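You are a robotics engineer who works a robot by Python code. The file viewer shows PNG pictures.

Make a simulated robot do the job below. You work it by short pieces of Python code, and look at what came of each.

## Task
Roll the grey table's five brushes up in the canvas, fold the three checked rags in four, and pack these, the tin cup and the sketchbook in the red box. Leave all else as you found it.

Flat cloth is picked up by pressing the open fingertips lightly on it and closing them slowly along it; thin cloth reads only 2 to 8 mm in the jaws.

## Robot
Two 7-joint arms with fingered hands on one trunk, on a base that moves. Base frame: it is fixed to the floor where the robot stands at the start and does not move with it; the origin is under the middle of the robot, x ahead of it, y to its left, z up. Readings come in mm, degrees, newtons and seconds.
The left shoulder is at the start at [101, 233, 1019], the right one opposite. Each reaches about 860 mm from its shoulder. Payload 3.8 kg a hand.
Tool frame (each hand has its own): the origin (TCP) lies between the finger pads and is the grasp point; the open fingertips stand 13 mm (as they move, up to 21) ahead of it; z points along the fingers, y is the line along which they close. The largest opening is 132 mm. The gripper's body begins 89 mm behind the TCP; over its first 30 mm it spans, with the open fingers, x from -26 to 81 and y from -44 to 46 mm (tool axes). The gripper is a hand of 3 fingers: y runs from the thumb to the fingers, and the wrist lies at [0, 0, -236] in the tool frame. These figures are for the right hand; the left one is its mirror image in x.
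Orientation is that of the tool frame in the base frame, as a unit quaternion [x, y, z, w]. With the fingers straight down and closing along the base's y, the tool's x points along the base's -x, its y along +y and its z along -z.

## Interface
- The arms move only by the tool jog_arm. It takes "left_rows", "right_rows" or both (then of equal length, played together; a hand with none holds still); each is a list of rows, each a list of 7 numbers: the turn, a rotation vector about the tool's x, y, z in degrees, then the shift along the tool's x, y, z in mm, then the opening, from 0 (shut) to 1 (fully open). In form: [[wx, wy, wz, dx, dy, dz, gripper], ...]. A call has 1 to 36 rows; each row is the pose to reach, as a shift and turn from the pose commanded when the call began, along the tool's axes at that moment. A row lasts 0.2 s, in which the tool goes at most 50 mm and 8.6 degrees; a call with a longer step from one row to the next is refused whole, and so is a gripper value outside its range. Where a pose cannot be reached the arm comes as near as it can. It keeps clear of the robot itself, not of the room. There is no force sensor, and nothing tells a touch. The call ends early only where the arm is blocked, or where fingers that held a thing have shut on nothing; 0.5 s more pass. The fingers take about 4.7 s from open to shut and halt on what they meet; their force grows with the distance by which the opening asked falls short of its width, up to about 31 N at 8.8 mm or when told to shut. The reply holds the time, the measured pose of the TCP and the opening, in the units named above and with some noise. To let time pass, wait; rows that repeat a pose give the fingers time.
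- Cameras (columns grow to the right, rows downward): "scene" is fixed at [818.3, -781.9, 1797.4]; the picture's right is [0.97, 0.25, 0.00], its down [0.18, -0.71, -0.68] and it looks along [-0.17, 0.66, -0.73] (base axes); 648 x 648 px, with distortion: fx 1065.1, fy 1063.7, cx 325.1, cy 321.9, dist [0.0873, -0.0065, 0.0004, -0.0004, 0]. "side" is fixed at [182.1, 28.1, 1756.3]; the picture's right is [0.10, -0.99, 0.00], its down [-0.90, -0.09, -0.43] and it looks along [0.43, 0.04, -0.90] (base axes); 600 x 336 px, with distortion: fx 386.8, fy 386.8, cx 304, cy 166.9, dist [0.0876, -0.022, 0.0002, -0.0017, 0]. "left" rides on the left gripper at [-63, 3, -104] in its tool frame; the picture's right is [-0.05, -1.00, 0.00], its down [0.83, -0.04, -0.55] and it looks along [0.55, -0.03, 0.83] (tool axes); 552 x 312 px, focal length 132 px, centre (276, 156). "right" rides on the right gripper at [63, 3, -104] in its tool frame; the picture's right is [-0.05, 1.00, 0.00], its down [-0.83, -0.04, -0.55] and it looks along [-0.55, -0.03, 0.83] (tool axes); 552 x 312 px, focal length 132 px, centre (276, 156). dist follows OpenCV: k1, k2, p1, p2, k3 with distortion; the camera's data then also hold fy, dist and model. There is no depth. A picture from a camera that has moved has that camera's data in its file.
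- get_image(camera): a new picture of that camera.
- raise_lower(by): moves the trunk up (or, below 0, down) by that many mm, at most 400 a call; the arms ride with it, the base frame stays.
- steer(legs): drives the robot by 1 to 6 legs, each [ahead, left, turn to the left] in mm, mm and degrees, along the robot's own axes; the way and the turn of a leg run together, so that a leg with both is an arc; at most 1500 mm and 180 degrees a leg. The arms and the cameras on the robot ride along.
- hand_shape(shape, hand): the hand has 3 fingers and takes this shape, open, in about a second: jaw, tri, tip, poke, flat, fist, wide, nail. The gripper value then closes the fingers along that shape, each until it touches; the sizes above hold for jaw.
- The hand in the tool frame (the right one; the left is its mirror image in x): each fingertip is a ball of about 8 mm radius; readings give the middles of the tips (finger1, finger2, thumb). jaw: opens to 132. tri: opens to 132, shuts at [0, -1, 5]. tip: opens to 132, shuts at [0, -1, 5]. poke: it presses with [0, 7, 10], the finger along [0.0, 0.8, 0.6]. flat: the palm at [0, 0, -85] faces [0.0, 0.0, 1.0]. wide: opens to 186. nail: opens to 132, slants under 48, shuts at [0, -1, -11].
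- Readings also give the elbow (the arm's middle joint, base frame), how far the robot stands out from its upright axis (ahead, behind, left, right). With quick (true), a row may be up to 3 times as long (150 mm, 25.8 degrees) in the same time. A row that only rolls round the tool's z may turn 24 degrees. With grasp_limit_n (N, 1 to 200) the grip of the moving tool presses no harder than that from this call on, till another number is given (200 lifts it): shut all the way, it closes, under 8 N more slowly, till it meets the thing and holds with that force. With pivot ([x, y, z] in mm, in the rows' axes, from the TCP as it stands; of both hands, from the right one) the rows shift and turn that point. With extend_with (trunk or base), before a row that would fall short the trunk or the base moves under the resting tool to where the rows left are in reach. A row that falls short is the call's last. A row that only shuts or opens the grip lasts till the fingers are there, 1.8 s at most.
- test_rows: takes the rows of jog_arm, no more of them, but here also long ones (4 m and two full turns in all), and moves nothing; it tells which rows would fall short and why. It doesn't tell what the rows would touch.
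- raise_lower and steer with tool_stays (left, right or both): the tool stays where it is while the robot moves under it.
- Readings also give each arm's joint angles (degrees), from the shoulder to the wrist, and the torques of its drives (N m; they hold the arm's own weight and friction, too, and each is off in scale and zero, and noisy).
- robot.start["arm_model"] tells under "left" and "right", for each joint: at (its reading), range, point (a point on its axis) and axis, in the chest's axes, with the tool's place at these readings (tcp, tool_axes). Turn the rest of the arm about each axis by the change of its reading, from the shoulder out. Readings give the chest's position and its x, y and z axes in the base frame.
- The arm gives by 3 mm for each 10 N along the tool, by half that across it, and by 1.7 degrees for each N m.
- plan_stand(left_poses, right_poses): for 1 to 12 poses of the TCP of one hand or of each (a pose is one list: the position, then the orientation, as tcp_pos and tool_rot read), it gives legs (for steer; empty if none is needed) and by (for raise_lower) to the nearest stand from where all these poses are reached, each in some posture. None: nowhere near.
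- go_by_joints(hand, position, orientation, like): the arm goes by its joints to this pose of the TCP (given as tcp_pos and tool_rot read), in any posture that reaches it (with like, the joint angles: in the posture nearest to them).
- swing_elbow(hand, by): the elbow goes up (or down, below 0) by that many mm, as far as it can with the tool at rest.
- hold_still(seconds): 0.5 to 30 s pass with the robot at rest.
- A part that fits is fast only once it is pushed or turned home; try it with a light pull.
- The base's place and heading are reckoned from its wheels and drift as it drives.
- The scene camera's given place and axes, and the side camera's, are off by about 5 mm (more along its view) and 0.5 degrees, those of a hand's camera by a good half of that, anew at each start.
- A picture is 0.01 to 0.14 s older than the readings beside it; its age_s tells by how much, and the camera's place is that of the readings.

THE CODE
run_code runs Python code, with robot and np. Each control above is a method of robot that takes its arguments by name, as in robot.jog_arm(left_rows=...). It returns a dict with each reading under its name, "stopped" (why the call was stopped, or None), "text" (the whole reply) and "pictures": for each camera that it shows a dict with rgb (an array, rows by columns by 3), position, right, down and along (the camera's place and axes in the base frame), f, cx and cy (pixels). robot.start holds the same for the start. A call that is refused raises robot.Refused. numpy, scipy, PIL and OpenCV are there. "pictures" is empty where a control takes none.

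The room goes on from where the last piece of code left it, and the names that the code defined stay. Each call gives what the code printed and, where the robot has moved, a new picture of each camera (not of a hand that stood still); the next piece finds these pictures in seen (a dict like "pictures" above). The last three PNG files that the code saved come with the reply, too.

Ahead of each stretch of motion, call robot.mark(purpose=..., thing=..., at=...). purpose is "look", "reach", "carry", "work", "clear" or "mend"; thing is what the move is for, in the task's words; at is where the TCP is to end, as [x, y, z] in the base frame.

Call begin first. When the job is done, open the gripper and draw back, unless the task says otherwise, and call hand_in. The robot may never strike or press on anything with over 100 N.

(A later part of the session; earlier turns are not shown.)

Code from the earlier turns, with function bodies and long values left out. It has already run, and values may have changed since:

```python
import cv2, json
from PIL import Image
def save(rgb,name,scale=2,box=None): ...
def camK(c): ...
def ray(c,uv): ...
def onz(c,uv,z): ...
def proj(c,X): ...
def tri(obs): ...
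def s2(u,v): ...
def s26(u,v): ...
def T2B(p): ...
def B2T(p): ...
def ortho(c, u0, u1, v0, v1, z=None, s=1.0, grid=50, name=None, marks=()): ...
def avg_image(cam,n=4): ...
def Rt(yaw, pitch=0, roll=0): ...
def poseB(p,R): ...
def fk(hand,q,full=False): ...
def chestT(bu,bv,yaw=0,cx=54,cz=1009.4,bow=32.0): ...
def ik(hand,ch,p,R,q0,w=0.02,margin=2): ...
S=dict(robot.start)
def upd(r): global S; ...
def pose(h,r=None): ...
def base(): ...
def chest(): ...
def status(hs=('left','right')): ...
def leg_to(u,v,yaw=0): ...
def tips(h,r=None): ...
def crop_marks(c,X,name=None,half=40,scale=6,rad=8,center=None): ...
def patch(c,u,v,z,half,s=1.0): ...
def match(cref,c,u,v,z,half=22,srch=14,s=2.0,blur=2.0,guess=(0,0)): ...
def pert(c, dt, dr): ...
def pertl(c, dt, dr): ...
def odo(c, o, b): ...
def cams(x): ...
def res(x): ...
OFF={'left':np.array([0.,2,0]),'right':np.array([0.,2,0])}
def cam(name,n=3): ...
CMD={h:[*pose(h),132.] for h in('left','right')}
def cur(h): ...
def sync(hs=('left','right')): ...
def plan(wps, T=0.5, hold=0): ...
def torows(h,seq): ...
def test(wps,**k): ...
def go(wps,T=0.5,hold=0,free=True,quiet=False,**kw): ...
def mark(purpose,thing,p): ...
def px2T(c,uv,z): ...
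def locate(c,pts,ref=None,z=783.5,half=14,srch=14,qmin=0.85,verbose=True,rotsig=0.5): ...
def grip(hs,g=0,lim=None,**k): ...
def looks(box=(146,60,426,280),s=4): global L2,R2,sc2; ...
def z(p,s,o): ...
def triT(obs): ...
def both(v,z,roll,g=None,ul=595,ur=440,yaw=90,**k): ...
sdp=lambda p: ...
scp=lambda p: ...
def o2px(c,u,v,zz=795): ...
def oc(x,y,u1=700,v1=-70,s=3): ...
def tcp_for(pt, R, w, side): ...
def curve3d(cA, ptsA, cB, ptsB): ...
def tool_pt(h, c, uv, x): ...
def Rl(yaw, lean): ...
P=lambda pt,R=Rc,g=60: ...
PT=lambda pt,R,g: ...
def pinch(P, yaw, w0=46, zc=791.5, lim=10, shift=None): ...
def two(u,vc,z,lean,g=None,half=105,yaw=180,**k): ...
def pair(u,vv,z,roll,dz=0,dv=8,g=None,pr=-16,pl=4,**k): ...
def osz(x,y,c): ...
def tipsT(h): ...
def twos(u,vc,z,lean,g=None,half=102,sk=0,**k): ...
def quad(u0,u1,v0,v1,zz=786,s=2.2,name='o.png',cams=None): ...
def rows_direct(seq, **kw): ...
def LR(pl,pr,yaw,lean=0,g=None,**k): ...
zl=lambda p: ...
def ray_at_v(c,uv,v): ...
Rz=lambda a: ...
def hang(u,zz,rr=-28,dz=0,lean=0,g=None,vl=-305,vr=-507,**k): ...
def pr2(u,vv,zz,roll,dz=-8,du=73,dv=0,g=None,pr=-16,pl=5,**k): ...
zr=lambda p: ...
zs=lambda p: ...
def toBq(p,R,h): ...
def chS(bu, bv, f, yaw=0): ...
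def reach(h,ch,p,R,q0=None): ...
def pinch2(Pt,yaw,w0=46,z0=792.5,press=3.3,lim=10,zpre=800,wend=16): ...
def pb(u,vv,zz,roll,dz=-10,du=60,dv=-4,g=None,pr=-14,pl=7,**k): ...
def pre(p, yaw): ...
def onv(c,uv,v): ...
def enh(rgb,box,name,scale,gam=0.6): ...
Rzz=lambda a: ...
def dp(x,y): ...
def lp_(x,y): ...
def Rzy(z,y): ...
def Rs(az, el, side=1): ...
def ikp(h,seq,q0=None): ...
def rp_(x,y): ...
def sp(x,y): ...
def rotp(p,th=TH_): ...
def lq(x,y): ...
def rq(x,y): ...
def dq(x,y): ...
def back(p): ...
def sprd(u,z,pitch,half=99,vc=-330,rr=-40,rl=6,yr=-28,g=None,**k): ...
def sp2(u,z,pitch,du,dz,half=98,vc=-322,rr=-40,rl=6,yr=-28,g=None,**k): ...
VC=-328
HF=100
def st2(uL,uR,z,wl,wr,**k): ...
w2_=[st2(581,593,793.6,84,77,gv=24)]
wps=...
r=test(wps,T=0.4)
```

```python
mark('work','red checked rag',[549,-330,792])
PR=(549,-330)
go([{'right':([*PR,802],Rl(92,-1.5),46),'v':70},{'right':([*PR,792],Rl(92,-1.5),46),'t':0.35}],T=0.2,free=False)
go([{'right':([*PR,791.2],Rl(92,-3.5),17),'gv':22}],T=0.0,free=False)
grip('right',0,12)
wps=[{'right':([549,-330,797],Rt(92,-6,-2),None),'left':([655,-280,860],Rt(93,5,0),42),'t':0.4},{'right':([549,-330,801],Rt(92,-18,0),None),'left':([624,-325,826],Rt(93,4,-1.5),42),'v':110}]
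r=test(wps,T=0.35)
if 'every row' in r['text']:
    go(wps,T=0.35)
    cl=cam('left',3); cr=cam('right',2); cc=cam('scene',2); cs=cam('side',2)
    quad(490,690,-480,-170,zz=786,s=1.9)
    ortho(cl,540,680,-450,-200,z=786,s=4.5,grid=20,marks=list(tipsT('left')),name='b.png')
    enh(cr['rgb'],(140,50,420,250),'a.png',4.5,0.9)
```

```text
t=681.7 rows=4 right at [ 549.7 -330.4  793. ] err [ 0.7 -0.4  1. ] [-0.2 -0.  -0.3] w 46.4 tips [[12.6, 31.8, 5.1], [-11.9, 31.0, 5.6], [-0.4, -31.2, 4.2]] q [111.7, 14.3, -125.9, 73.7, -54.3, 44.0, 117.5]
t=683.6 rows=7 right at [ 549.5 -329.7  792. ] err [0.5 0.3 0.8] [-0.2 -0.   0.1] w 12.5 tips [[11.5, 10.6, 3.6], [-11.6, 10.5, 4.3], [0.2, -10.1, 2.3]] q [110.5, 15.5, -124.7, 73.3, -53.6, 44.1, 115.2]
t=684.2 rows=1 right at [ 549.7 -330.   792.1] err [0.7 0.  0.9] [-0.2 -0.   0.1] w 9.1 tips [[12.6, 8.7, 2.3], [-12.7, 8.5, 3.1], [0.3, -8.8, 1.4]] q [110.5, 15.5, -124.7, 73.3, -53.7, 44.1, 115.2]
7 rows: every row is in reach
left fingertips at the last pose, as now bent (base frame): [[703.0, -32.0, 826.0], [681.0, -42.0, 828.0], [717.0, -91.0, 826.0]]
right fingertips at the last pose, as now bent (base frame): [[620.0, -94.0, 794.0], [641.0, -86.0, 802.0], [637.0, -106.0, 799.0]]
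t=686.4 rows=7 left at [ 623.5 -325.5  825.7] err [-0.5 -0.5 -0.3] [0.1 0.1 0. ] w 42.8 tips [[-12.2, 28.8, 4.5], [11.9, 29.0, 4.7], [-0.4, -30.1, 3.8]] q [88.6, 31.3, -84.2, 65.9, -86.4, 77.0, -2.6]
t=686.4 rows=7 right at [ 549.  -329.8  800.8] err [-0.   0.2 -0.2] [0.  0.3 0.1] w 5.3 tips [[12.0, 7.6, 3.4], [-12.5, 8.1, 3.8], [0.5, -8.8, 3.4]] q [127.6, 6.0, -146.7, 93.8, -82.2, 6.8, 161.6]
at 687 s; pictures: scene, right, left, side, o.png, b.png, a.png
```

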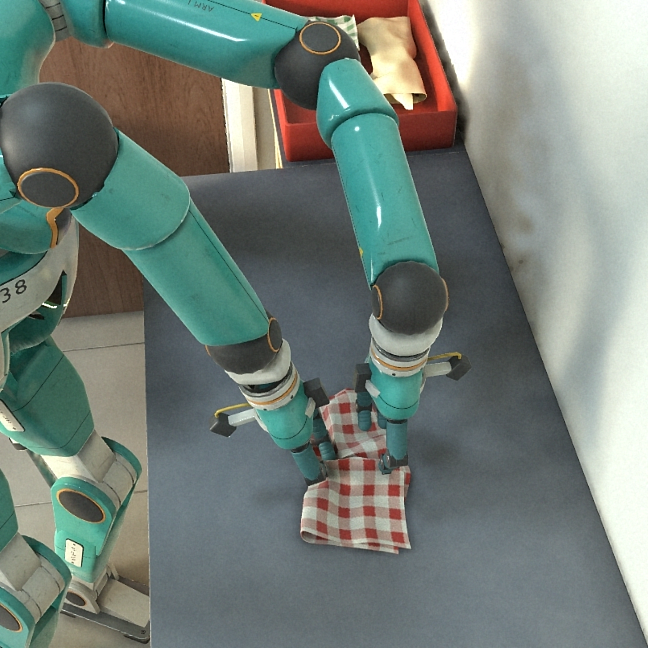

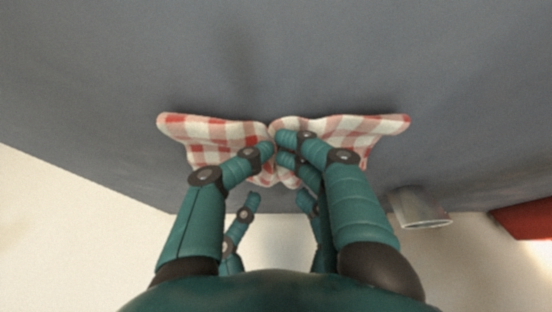

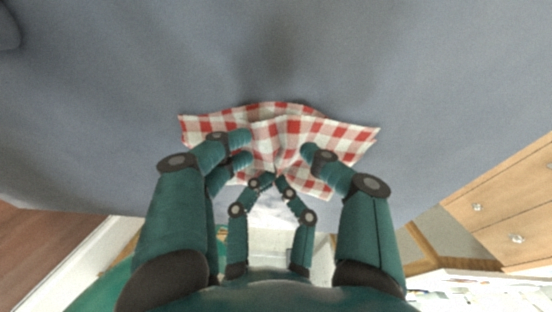

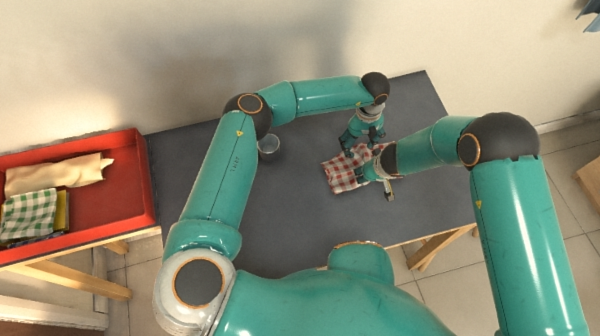

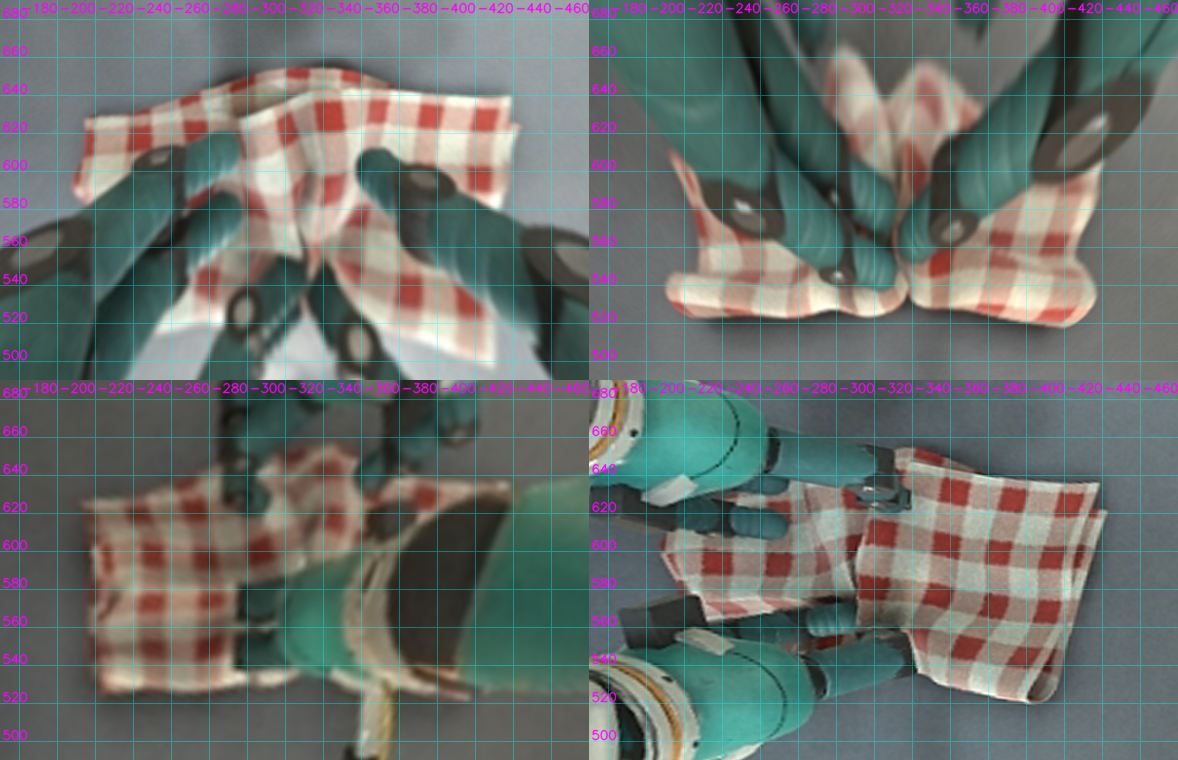

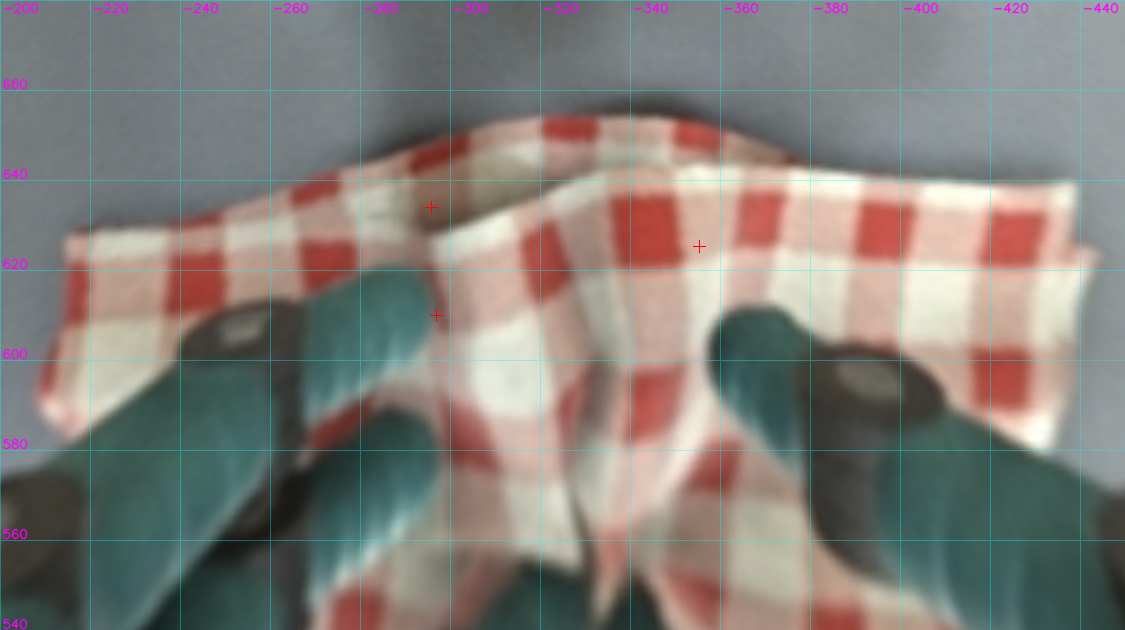

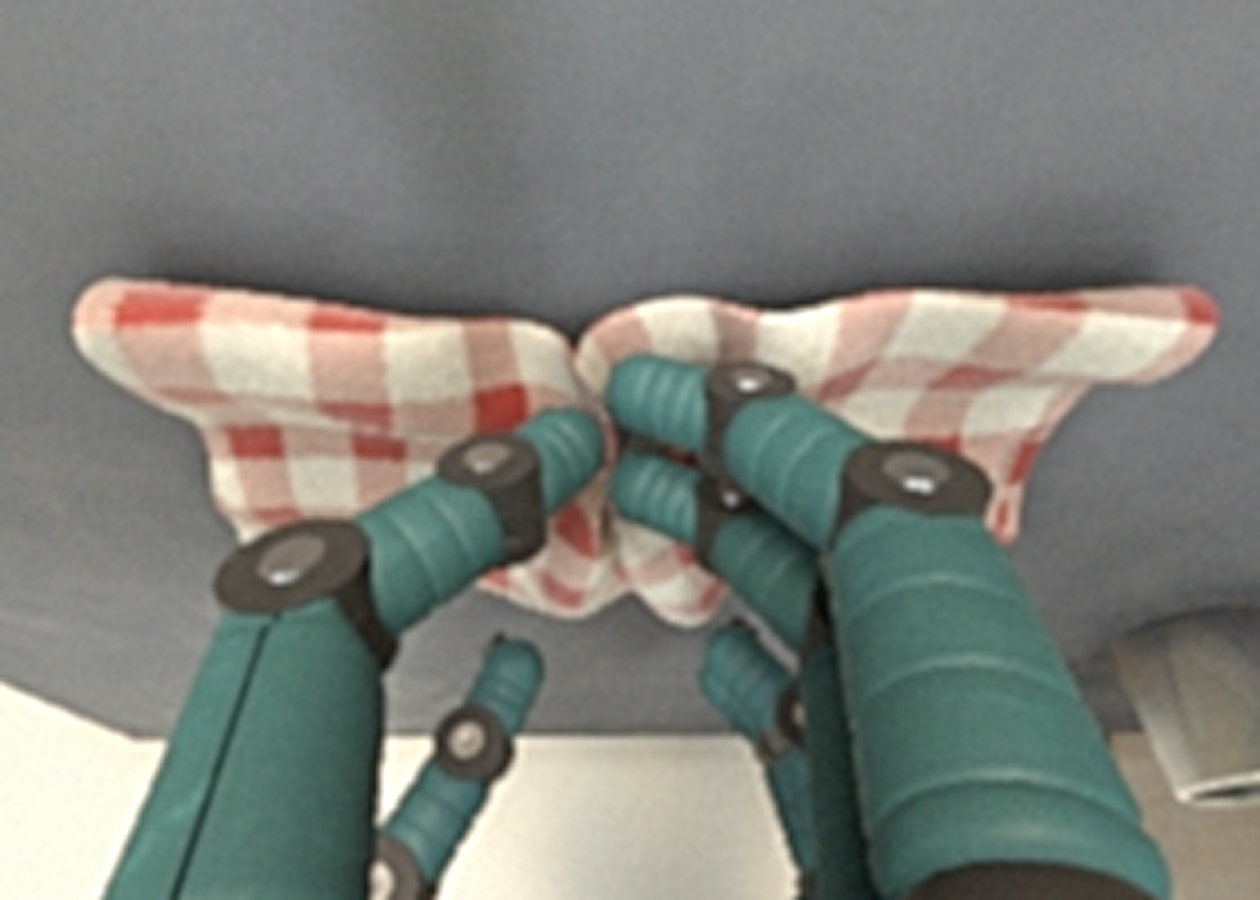

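```python
PL=(617,-326)
mark('work','red checked rag',[*PL,792])
go([{'left':([*PL,812],Rt(92,2,-1.5),54),'v':60},{'left':([*PL,801],Rt(92,2,-1.5),54),'v':60},{'left':([*PL,792.3],Rt(92,2,-1.5),54),'t':0.35}],T=0.2,free=False)
go([{'left':([PL[0],-327,791.5],Rt(92,2,-3.5),18),'gv':22}],T=0.0,free=False)
grip('left',0,12)
cl=cam('left',2); cc=cam('scene',2)
enh(cl['rgb'],(140,50,420,250),'a.png',4.5,0.9)
enh(cc['rgb'],(270,380,450,570),'b.png',5,1.0)
def pq(u,vv,zz,roll,dz=-9,du=68,dv=3,g=None,pr=-16,pl=5,rr=None,**k): return {'right':([u,vv,zz],Rt(92,pr,roll if rr is None else rr),g),'left':([u+du,vv+dv,zz+dz],Rt(92,pl,roll),g),**k}
w_up=[pq(549,-330,812,-1,pl=3,pr=-17,v=30),pq(549,-345,880,0,v=110),pq(549,-378,928,6,v=110)]
w_ly=[pq(549,-374,901,14,v=80),pq(549,-346,885,15,v=110),pq(549,-318,866,15,v=120),pq(549,-268,828,14,v=120),pq(549,-240,808,13,v=90)]
r=test(w_up+w_ly,T=0.3)
CH=chest();P_=plan(w_up+w_ly,T=0.3)
ikp('right',[(p-OFF['right'],R) for p,R,g in P_['right'][::2]])
```

```text
t=688.5 rows=6 left at [ 617.4 -327.   794.8] err [ 0.4 -1.   2.5] [-0.2 -0.1 -0. ] w 53.8 tips [[-12.1, 35.7, 4.8], [11.8, 34.8, 4.7], [0.5, -35.0, 3.9]] q [86.6, 29.7, -86.2, 66.6, -90.2, 73.3, -0.8]
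t=690.5 rows=8 left at [ 617.4 -327.3  793.4] err [ 0.4 -0.3  1.9] [-0.3 -0.2  0.2] w 15.4 tips [[-12.0, 12.2, 3.6], [11.5, 11.1, 4.5], [0.0, -11.5, 0.8]] q [87.0, 27.9, -86.6, 63.9, -89.7, 75.1, -1.4]
t=691.3 rows=1 left at [ 617.5 -327.3  793.9] err [ 0.5 -0.3  2.4] [-0.3 -0.2  0.2] w 10.3 tips [[-11.6, 11.1, 4.3], [12.3, 9.5, 3.5], [-0.1, -8.4, 1.6]] q [87.1, 28.0, -86.6, 64.0, -89.7, 75.1, -1.4]
19 rows: every row is in reach
left fingertips at the last pose, as now bent (base frame): [[672.0, 29.0, 797.0], [650.0, 19.0, 799.0], [669.0, 7.0, 804.0]]
right fingertips at the last pose, as now bent (base frame): [[587.0, -13.0, 799.0], [608.0, -3.0, 806.0], [603.0, -22.0, 807.0]]
right [ 549. -330.  803.] e 0.0 er 0.0 [ 127.    8. -145.   94.  -85.    9.  163.] elbow [ 349. -367. 1295.]
right [ 549. -332.  818.] e 0.0 er 0.0 [ 126.   13. -140.   95.  -80.   14.  153.] elbow [ 341. -395. 1301.]
right [ 549. -340.  858.] e 0.0 er 0.0 [ 128.   20. -135.   97.  -75.   21.  144.] elbow [ 323. -419. 1325.]
right [ 549. -357.  897.] e 0.0 er 0.0 [ 131.   24. -133.   99.  -71.   26.  139.] elbow [ 307. -431. 1348.]
right [ 549. -376.  921.] e 0.0 er 0.0 [ 135.   25. -134.  100.  -71.   30.  139.] elbow [ 299. -422. 1367.]
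right [ 549. -365.  896.] e 0.0 er 0.0 [ 136.   15. -137.   99.  -77.   30.  150.] elbow [ 321. -372. 1358.]
right [ 549. -328.  873.] e 0.0 er 0.0 [ 136.    7. -137.   97.  -78.   30.  157.] elbow [ 335. -337. 1342.]
right [ 549. -291.  845.] e 0.0 er 0.0 [ 134.    1. -136.   94.  -78.   30.  162.] elbow [ 346. -310. 1319.]
right [ 549. -257.  820.] e 0.0 er 0.0 [ 133.   -4. -135.   90.  -78.   30.  165.] elbow [ 354. -288. 1296.]
right [ 549. -240.  808.] e 0.0 er 0.0 [ 131.   -7. -134.   88.  -78.   30.  166.] elbow [ 356. -278. 1283.]
at 691 s; pictures: scene, left, side, a.png, b.png
```

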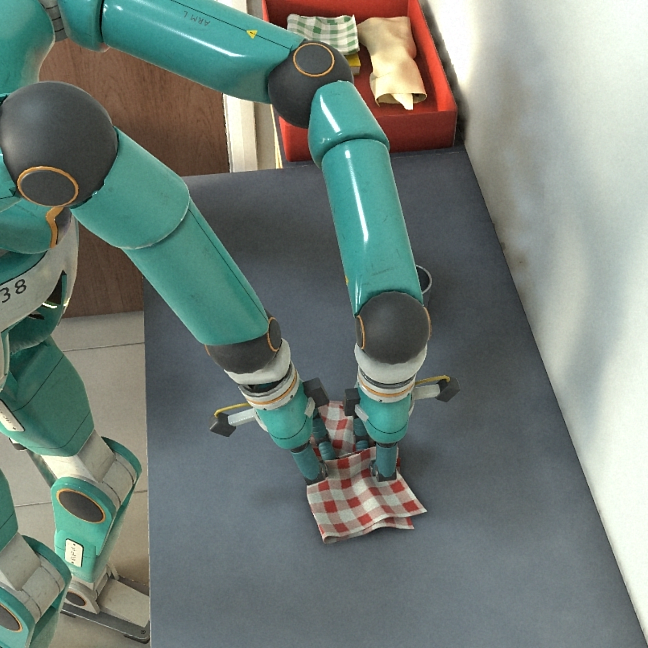

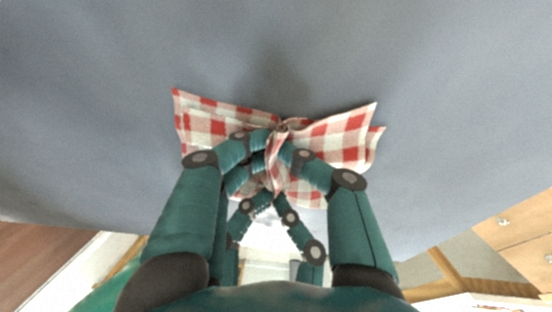

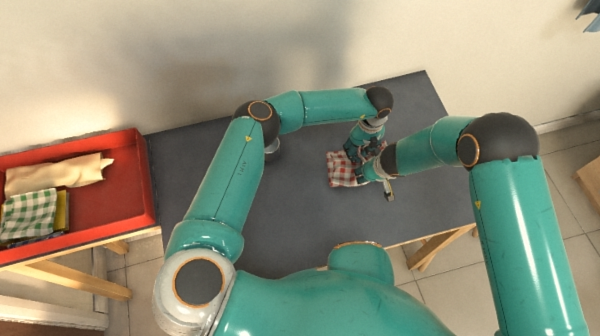

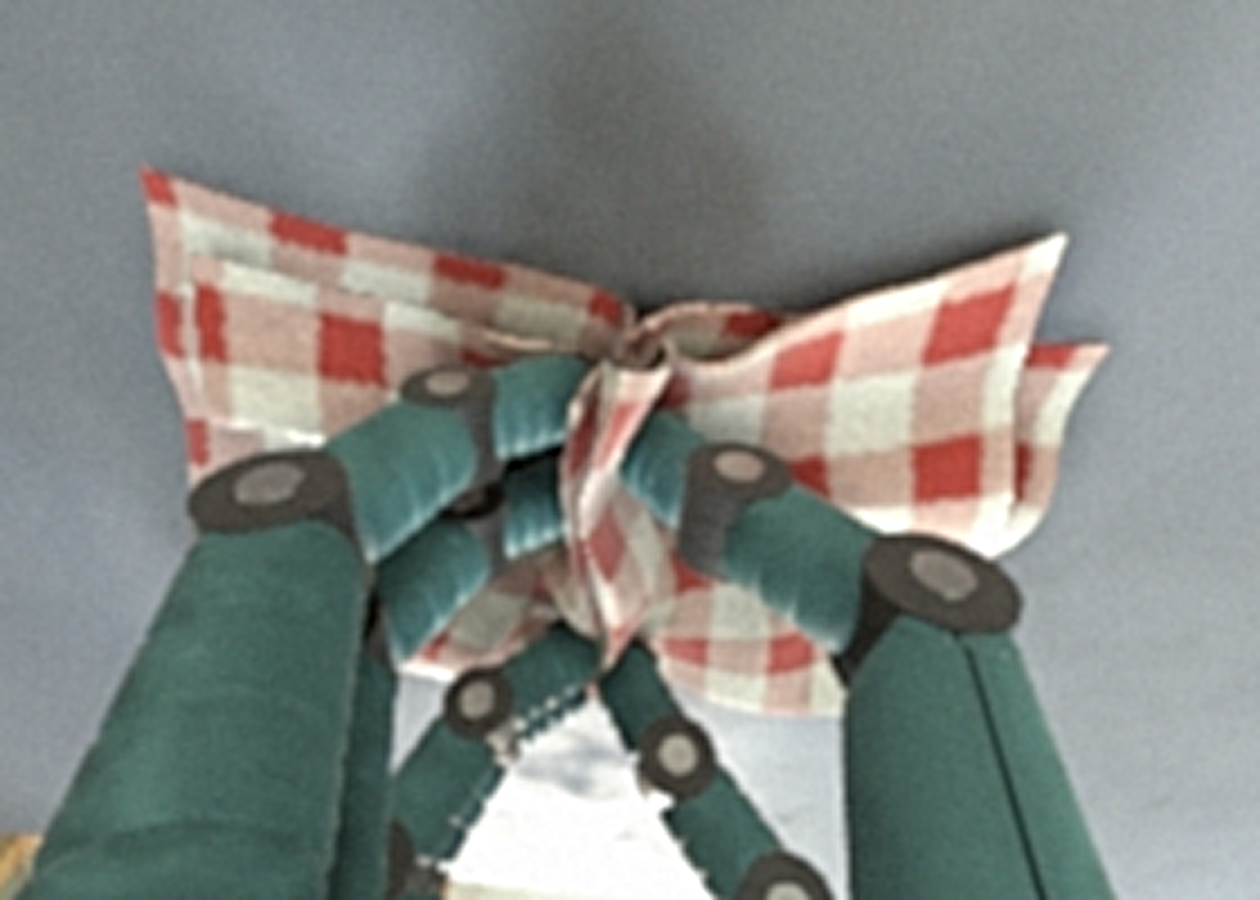

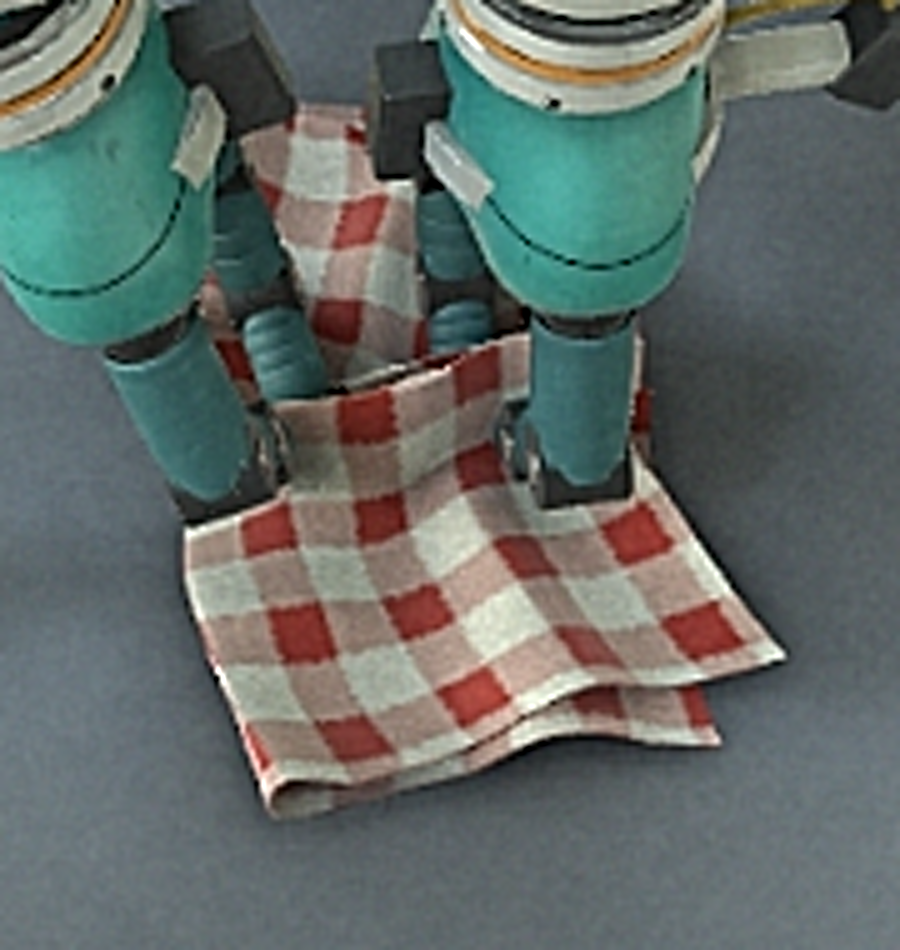

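```python
w_up=[pq(549,-330,812,-1,pl=3,pr=-17,v=30),pq(548,-345,880,0,du=70,v=110),pq(548,-378,925,7,du=71,v=110)]
mark('work','red checked rag',[548,-378,925])
go(w_up,T=0.35)
cl=cam('left',1); cr=cam('right',1); cc=cam('scene',1); cs=cam('side',1)
a_=cv2.resize(cl['rgb'][75:255,215:335],None,fx=5,fy=5,interpolation=cv2.INTER_CUBIC);b_=cv2.resize(cr['rgb'][75:255,215:335],None,fx=5,fy=5,interpolation=cv2.INTER_CUBIC)
Image.fromarray(np.hstack([a_,b_])).save('a.png')
enh(cc['rgb'],(280,390,450,560),'b.png',6,1.0)
```

```text
t=693.8 rows=10 left at [ 619.3 -375.2  916.1] err [ 0.3 -0.2  0.1] [ 0.1 -0.   0. ] w 8.2 tips [[-12.0, 10.6, 3.6], [11.7, 9.4, 3.7], [-0.1, -8.4, 1.6]] q [94.5, 32.7, -77.9, 66.9, -82.8, 78.0, -3.1]
t=693.8 rows=10 right at [ 548.3 -378.5  924.9] err [ 0.3 -0.5 -0.1] [ 0.3 -0.1  0.1] w 4.0 tips [[11.7, 8.7, 4.0], [-12.5, 8.1, 3.8], [0.5, -8.8, 3.4]] q [135.2, 25.4, -134.1, 100.0, -70.0, 29.5, 137.6]
at 694 s; pictures: scene, right, left, side, a.png, b.png
```

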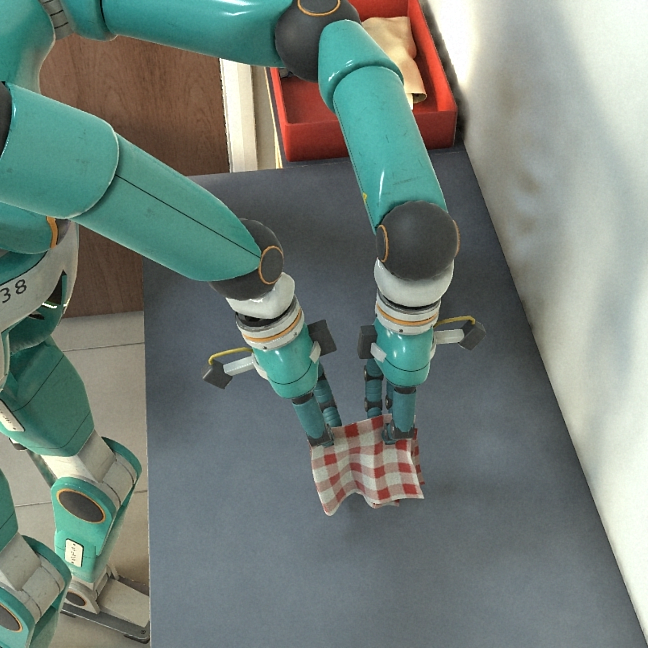

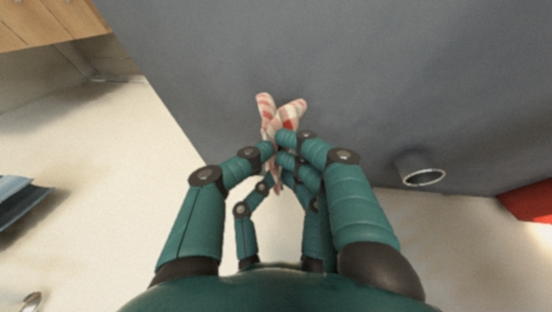

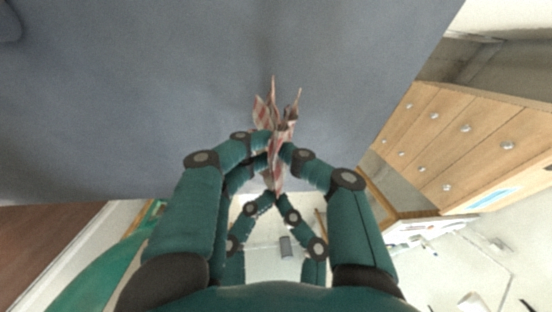

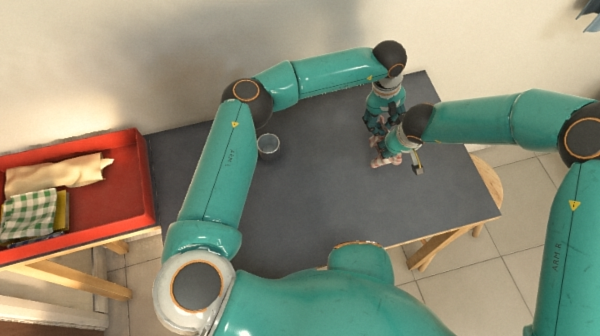

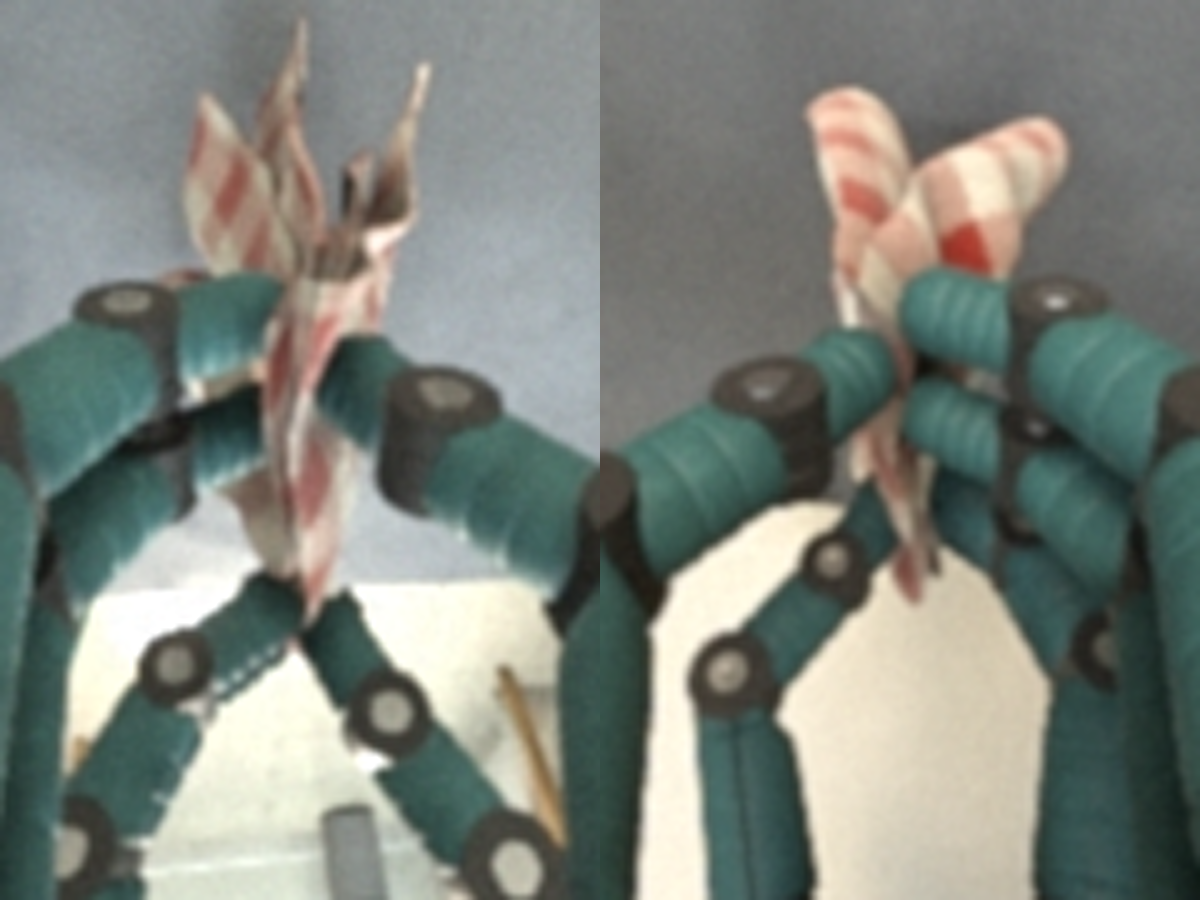

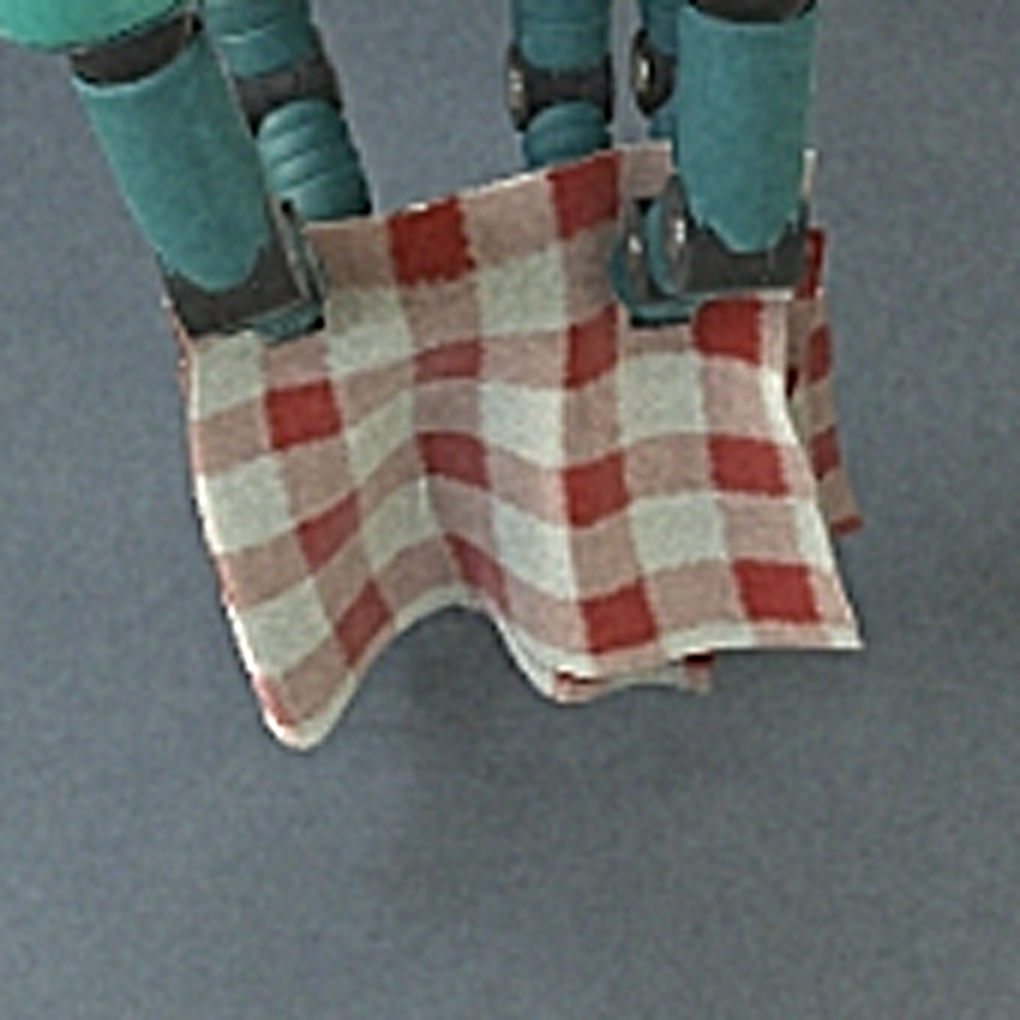

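```python
kw_=dict(pr=-9,pl=4,du=73,dz=-6)
w_ly=[pq(547,-378,905,15,v=50,**kw_),pq(547,-350,886,16,v=100,**kw_),pq(547,-320,866,16,v=120,**kw_),pq(547,-268,828,14,v=120,**kw_),pq(547,-240,808,13,v=90,**kw_)]
r=test(w_ly,T=0.3)
if 'every row' in r['text']:
    mark('work','red checked rag',[547,-240,808])
    go(w_ly,T=0.3)
    cl=cam('left',2); cr=cam('right',2); cc=cam('scene',2); cs=cam('side',2)
    quad(490,690,-390,-190,zz=788,s=2.6)
    enh(cc['rgb'],(270,350,450,530),'b.png',6,1.0)
    enh(cl['rgb'],(200,60,440,240),'a.png',5,0.9)
```

```text
11 rows: every row is in reach
left fingertips at the last pose, as now bent (base frame): [[675.0, 29.0, 800.0], [654.0, 19.0, 802.0], [672.0, 8.0, 807.0]]
right fingertips at the last pose, as now bent (base frame): [[584.0, -13.0, 800.0], [606.0, -4.0, 804.0], [601.0, -23.0, 807.0]]
t=697.8 rows=11 left at [ 620.1 -237.1  801.7] err [ 0.1 -0.1 -0.3] [ 0.1 -0.   0.3] w 8.4 tips [[-12.0, 10.6, 3.6], [11.7, 9.4, 3.7], [-0.1, -8.4, 1.6]] q [76.4, 55.1, -81.3, 96.4, -95.6, 58.7, 1.5]
t=697.8 rows=11 right at [ 547.1 -240.1  807.4] err [ 0.1 -0.1 -0.6] [-0.  -0.1 -0.2] w 4.2 tips [[11.7, 8.7, 4.0], [-12.5, 8.1, 3.8], [0.5, -8.8, 3.4]] q [127.1, -4.9, -130.8, 81.0, -65.8, 39.0, 150.4]
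at 698 s; pictures: scene, right, left, side, o.png, b.png, a.png
```

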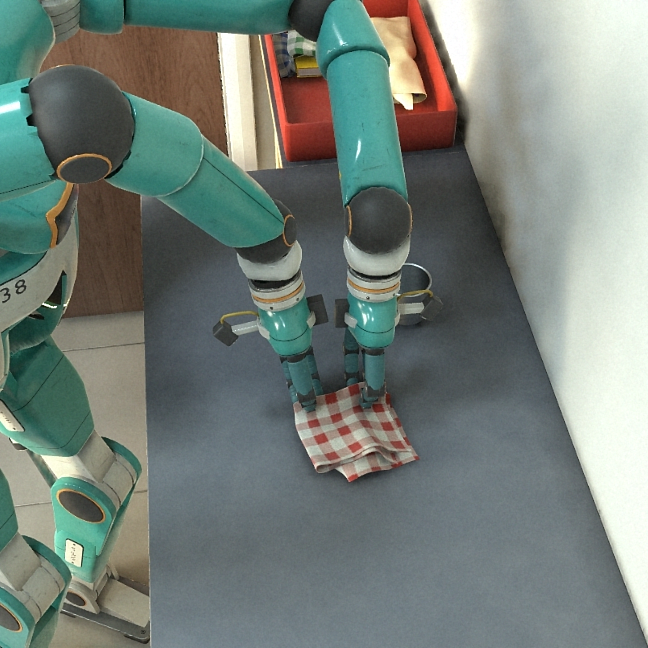

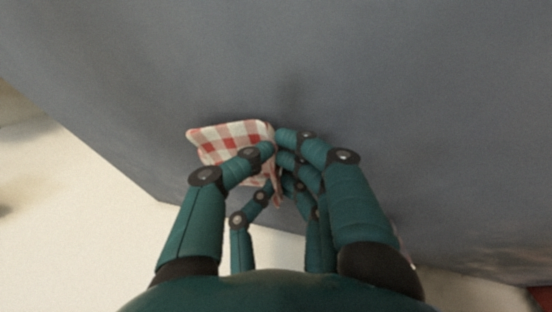

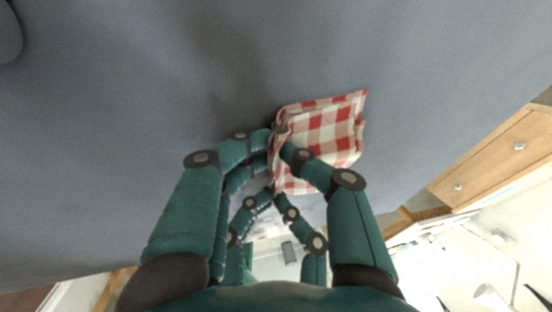

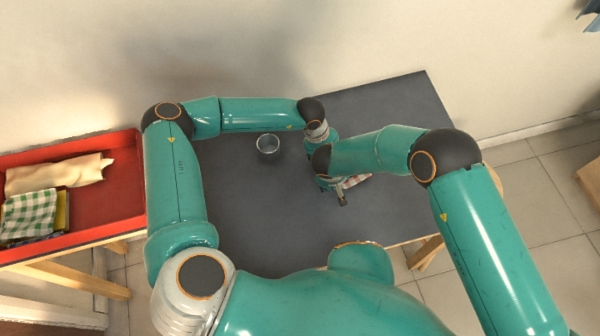

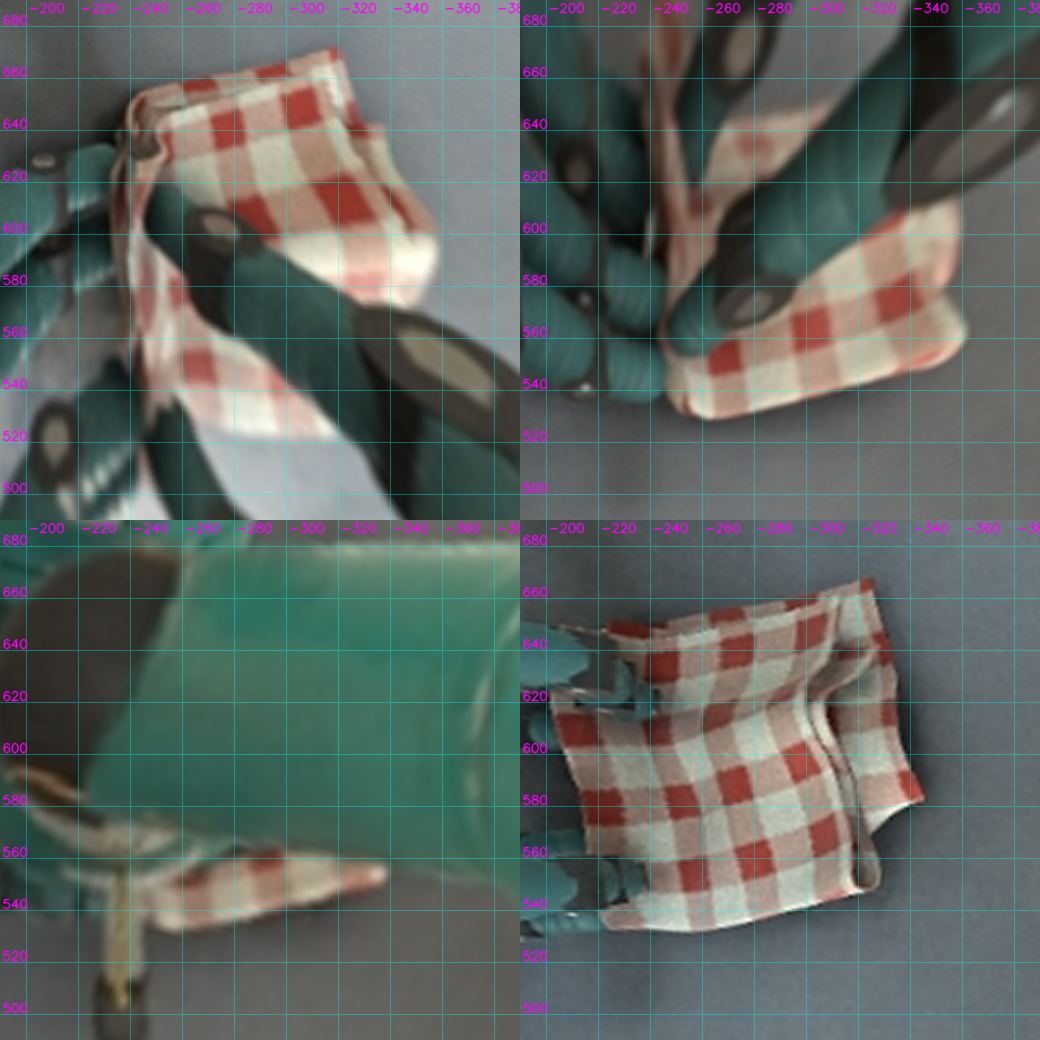

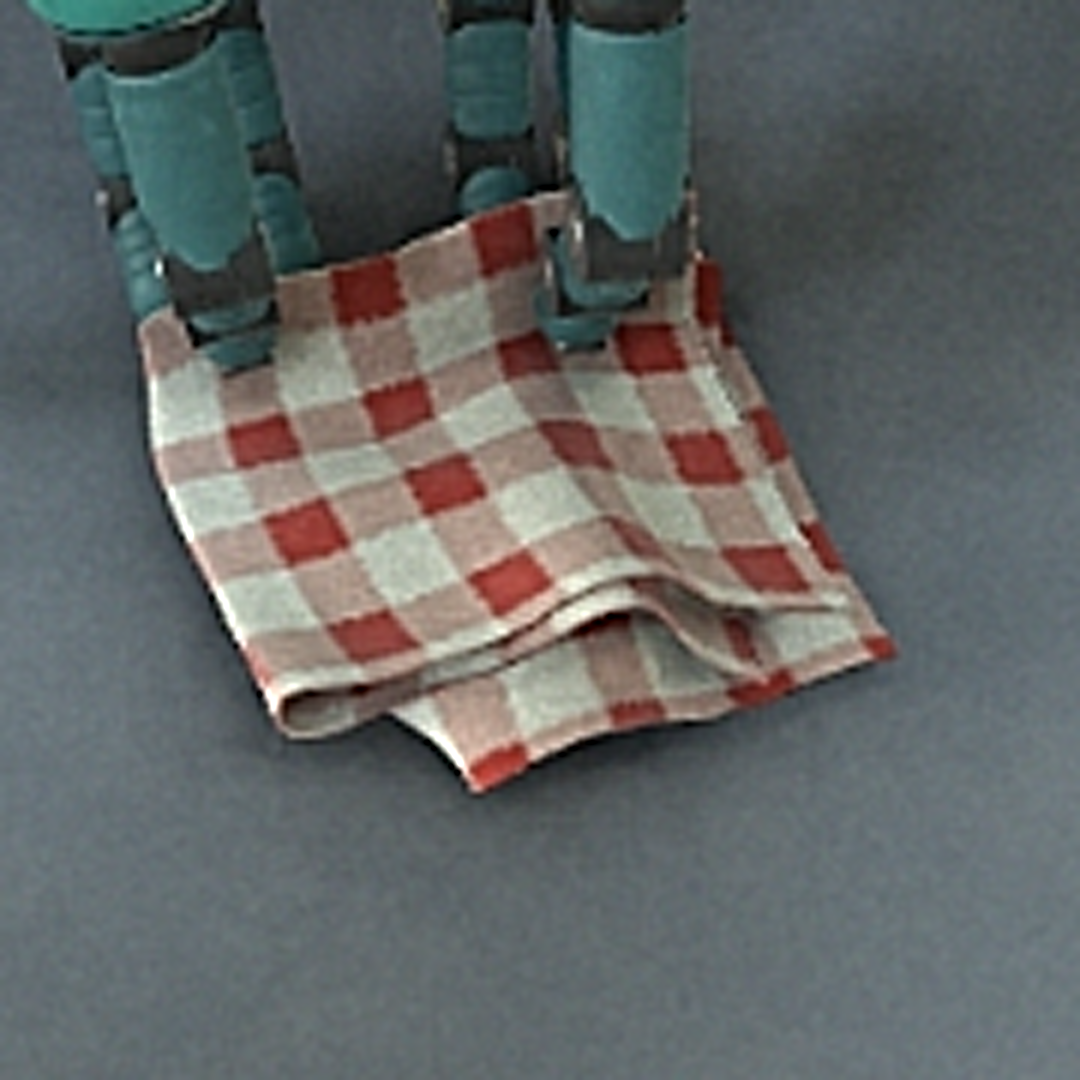

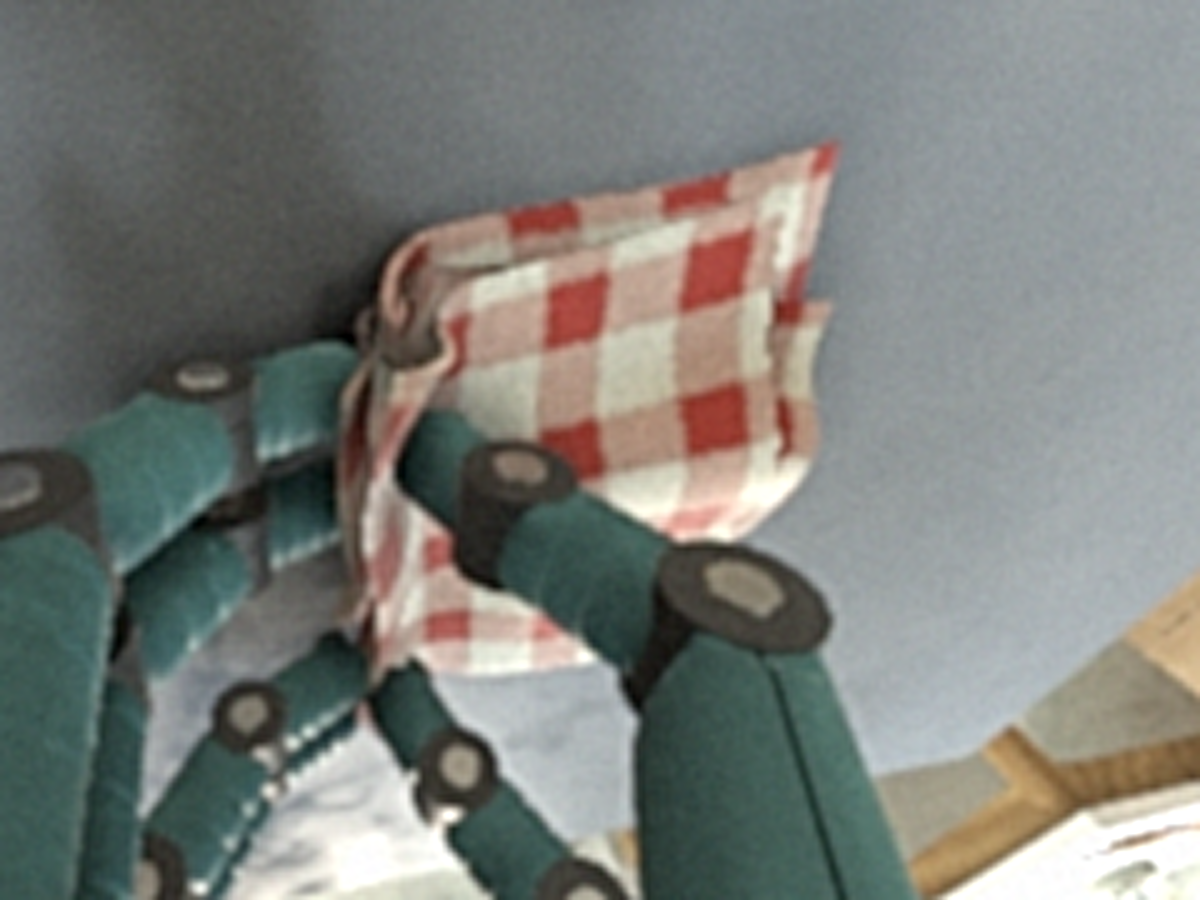

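```python
for h in ('left','right'): CMD[h][2]=S[h+'_grip_width']
wps=[pq(547,-236,808,9,g=22,**kw_),pq(547,-215,812,-6,g=26,v=50,**kw_),pq(545,-212,850,-6,g=32,v=110,**kw_),
     {'right':([470,-330,915],Rt(105,-10,-8),40),'left':([612,-215,868],Rt(94,2,-2),44),'v':170},
     {'right':([380,-470,940],Rt(125,-8,-8),42),'left':([596,-228,850],Rt(96,0,1),48),'v':200}]
r=test(wps,T=0.35)
if 'every row' in r['text']:
    mark('clear','red checked rag',[380,-470,940])
    go(wps,T=0.35)
    cl=cam('left',3); cr=cam('right',2); cc=cam('scene',2); cs=cam('side',2)
    quad(490,690,-380,-180,zz=788,s=2.6)
    enh(cc['rgb'],(270,340,450,520),'b.png',6,1.0)
    enh(cl['rgb'],(190,60,430,240),'a.png',5,0.9)
```

```text
18 rows: every row is in reach
left fingertips at the last pose, as now bent (base frame): [[648.0, 31.0, 851.0], [628.0, 18.0, 851.0], [647.0, 8.0, 853.0]]
right fingertips at the last pose, as now bent (base frame): [[515.0, -295.0, 934.0], [529.0, -276.0, 939.0], [536.0, -295.0, 937.0]]
t=701.8 rows=18 left at [ 595.7 -227.8  850. ] err [-0.3  0.2  0. ] [-0.   0.3 -0.2] w 46.0 tips [[-12.1, 30.8, 5.4], [12.5, 31.1, 5.8], [-0.2, -32.6, 4.1]] q [86.5, 52.3, -84.5, 101.1, -94.0, 73.4, 15.9]
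t=701.8 rows=18 right at [ 380.6 -470.   940.3] err [ 0.6 -0.   0.3] [-0.1 -0.1  0.2] w 40.7 tips [[11.5, 29.1, 5.4], [-12.2, 28.9, 4.8], [0.3, -28.5, 4.6]] q [124.7, 69.5, -126.0, 120.9, -71.3, 43.2, 81.3]
at 702 s; pictures: scene, right, left, side, o.png, b.png, a.png
```

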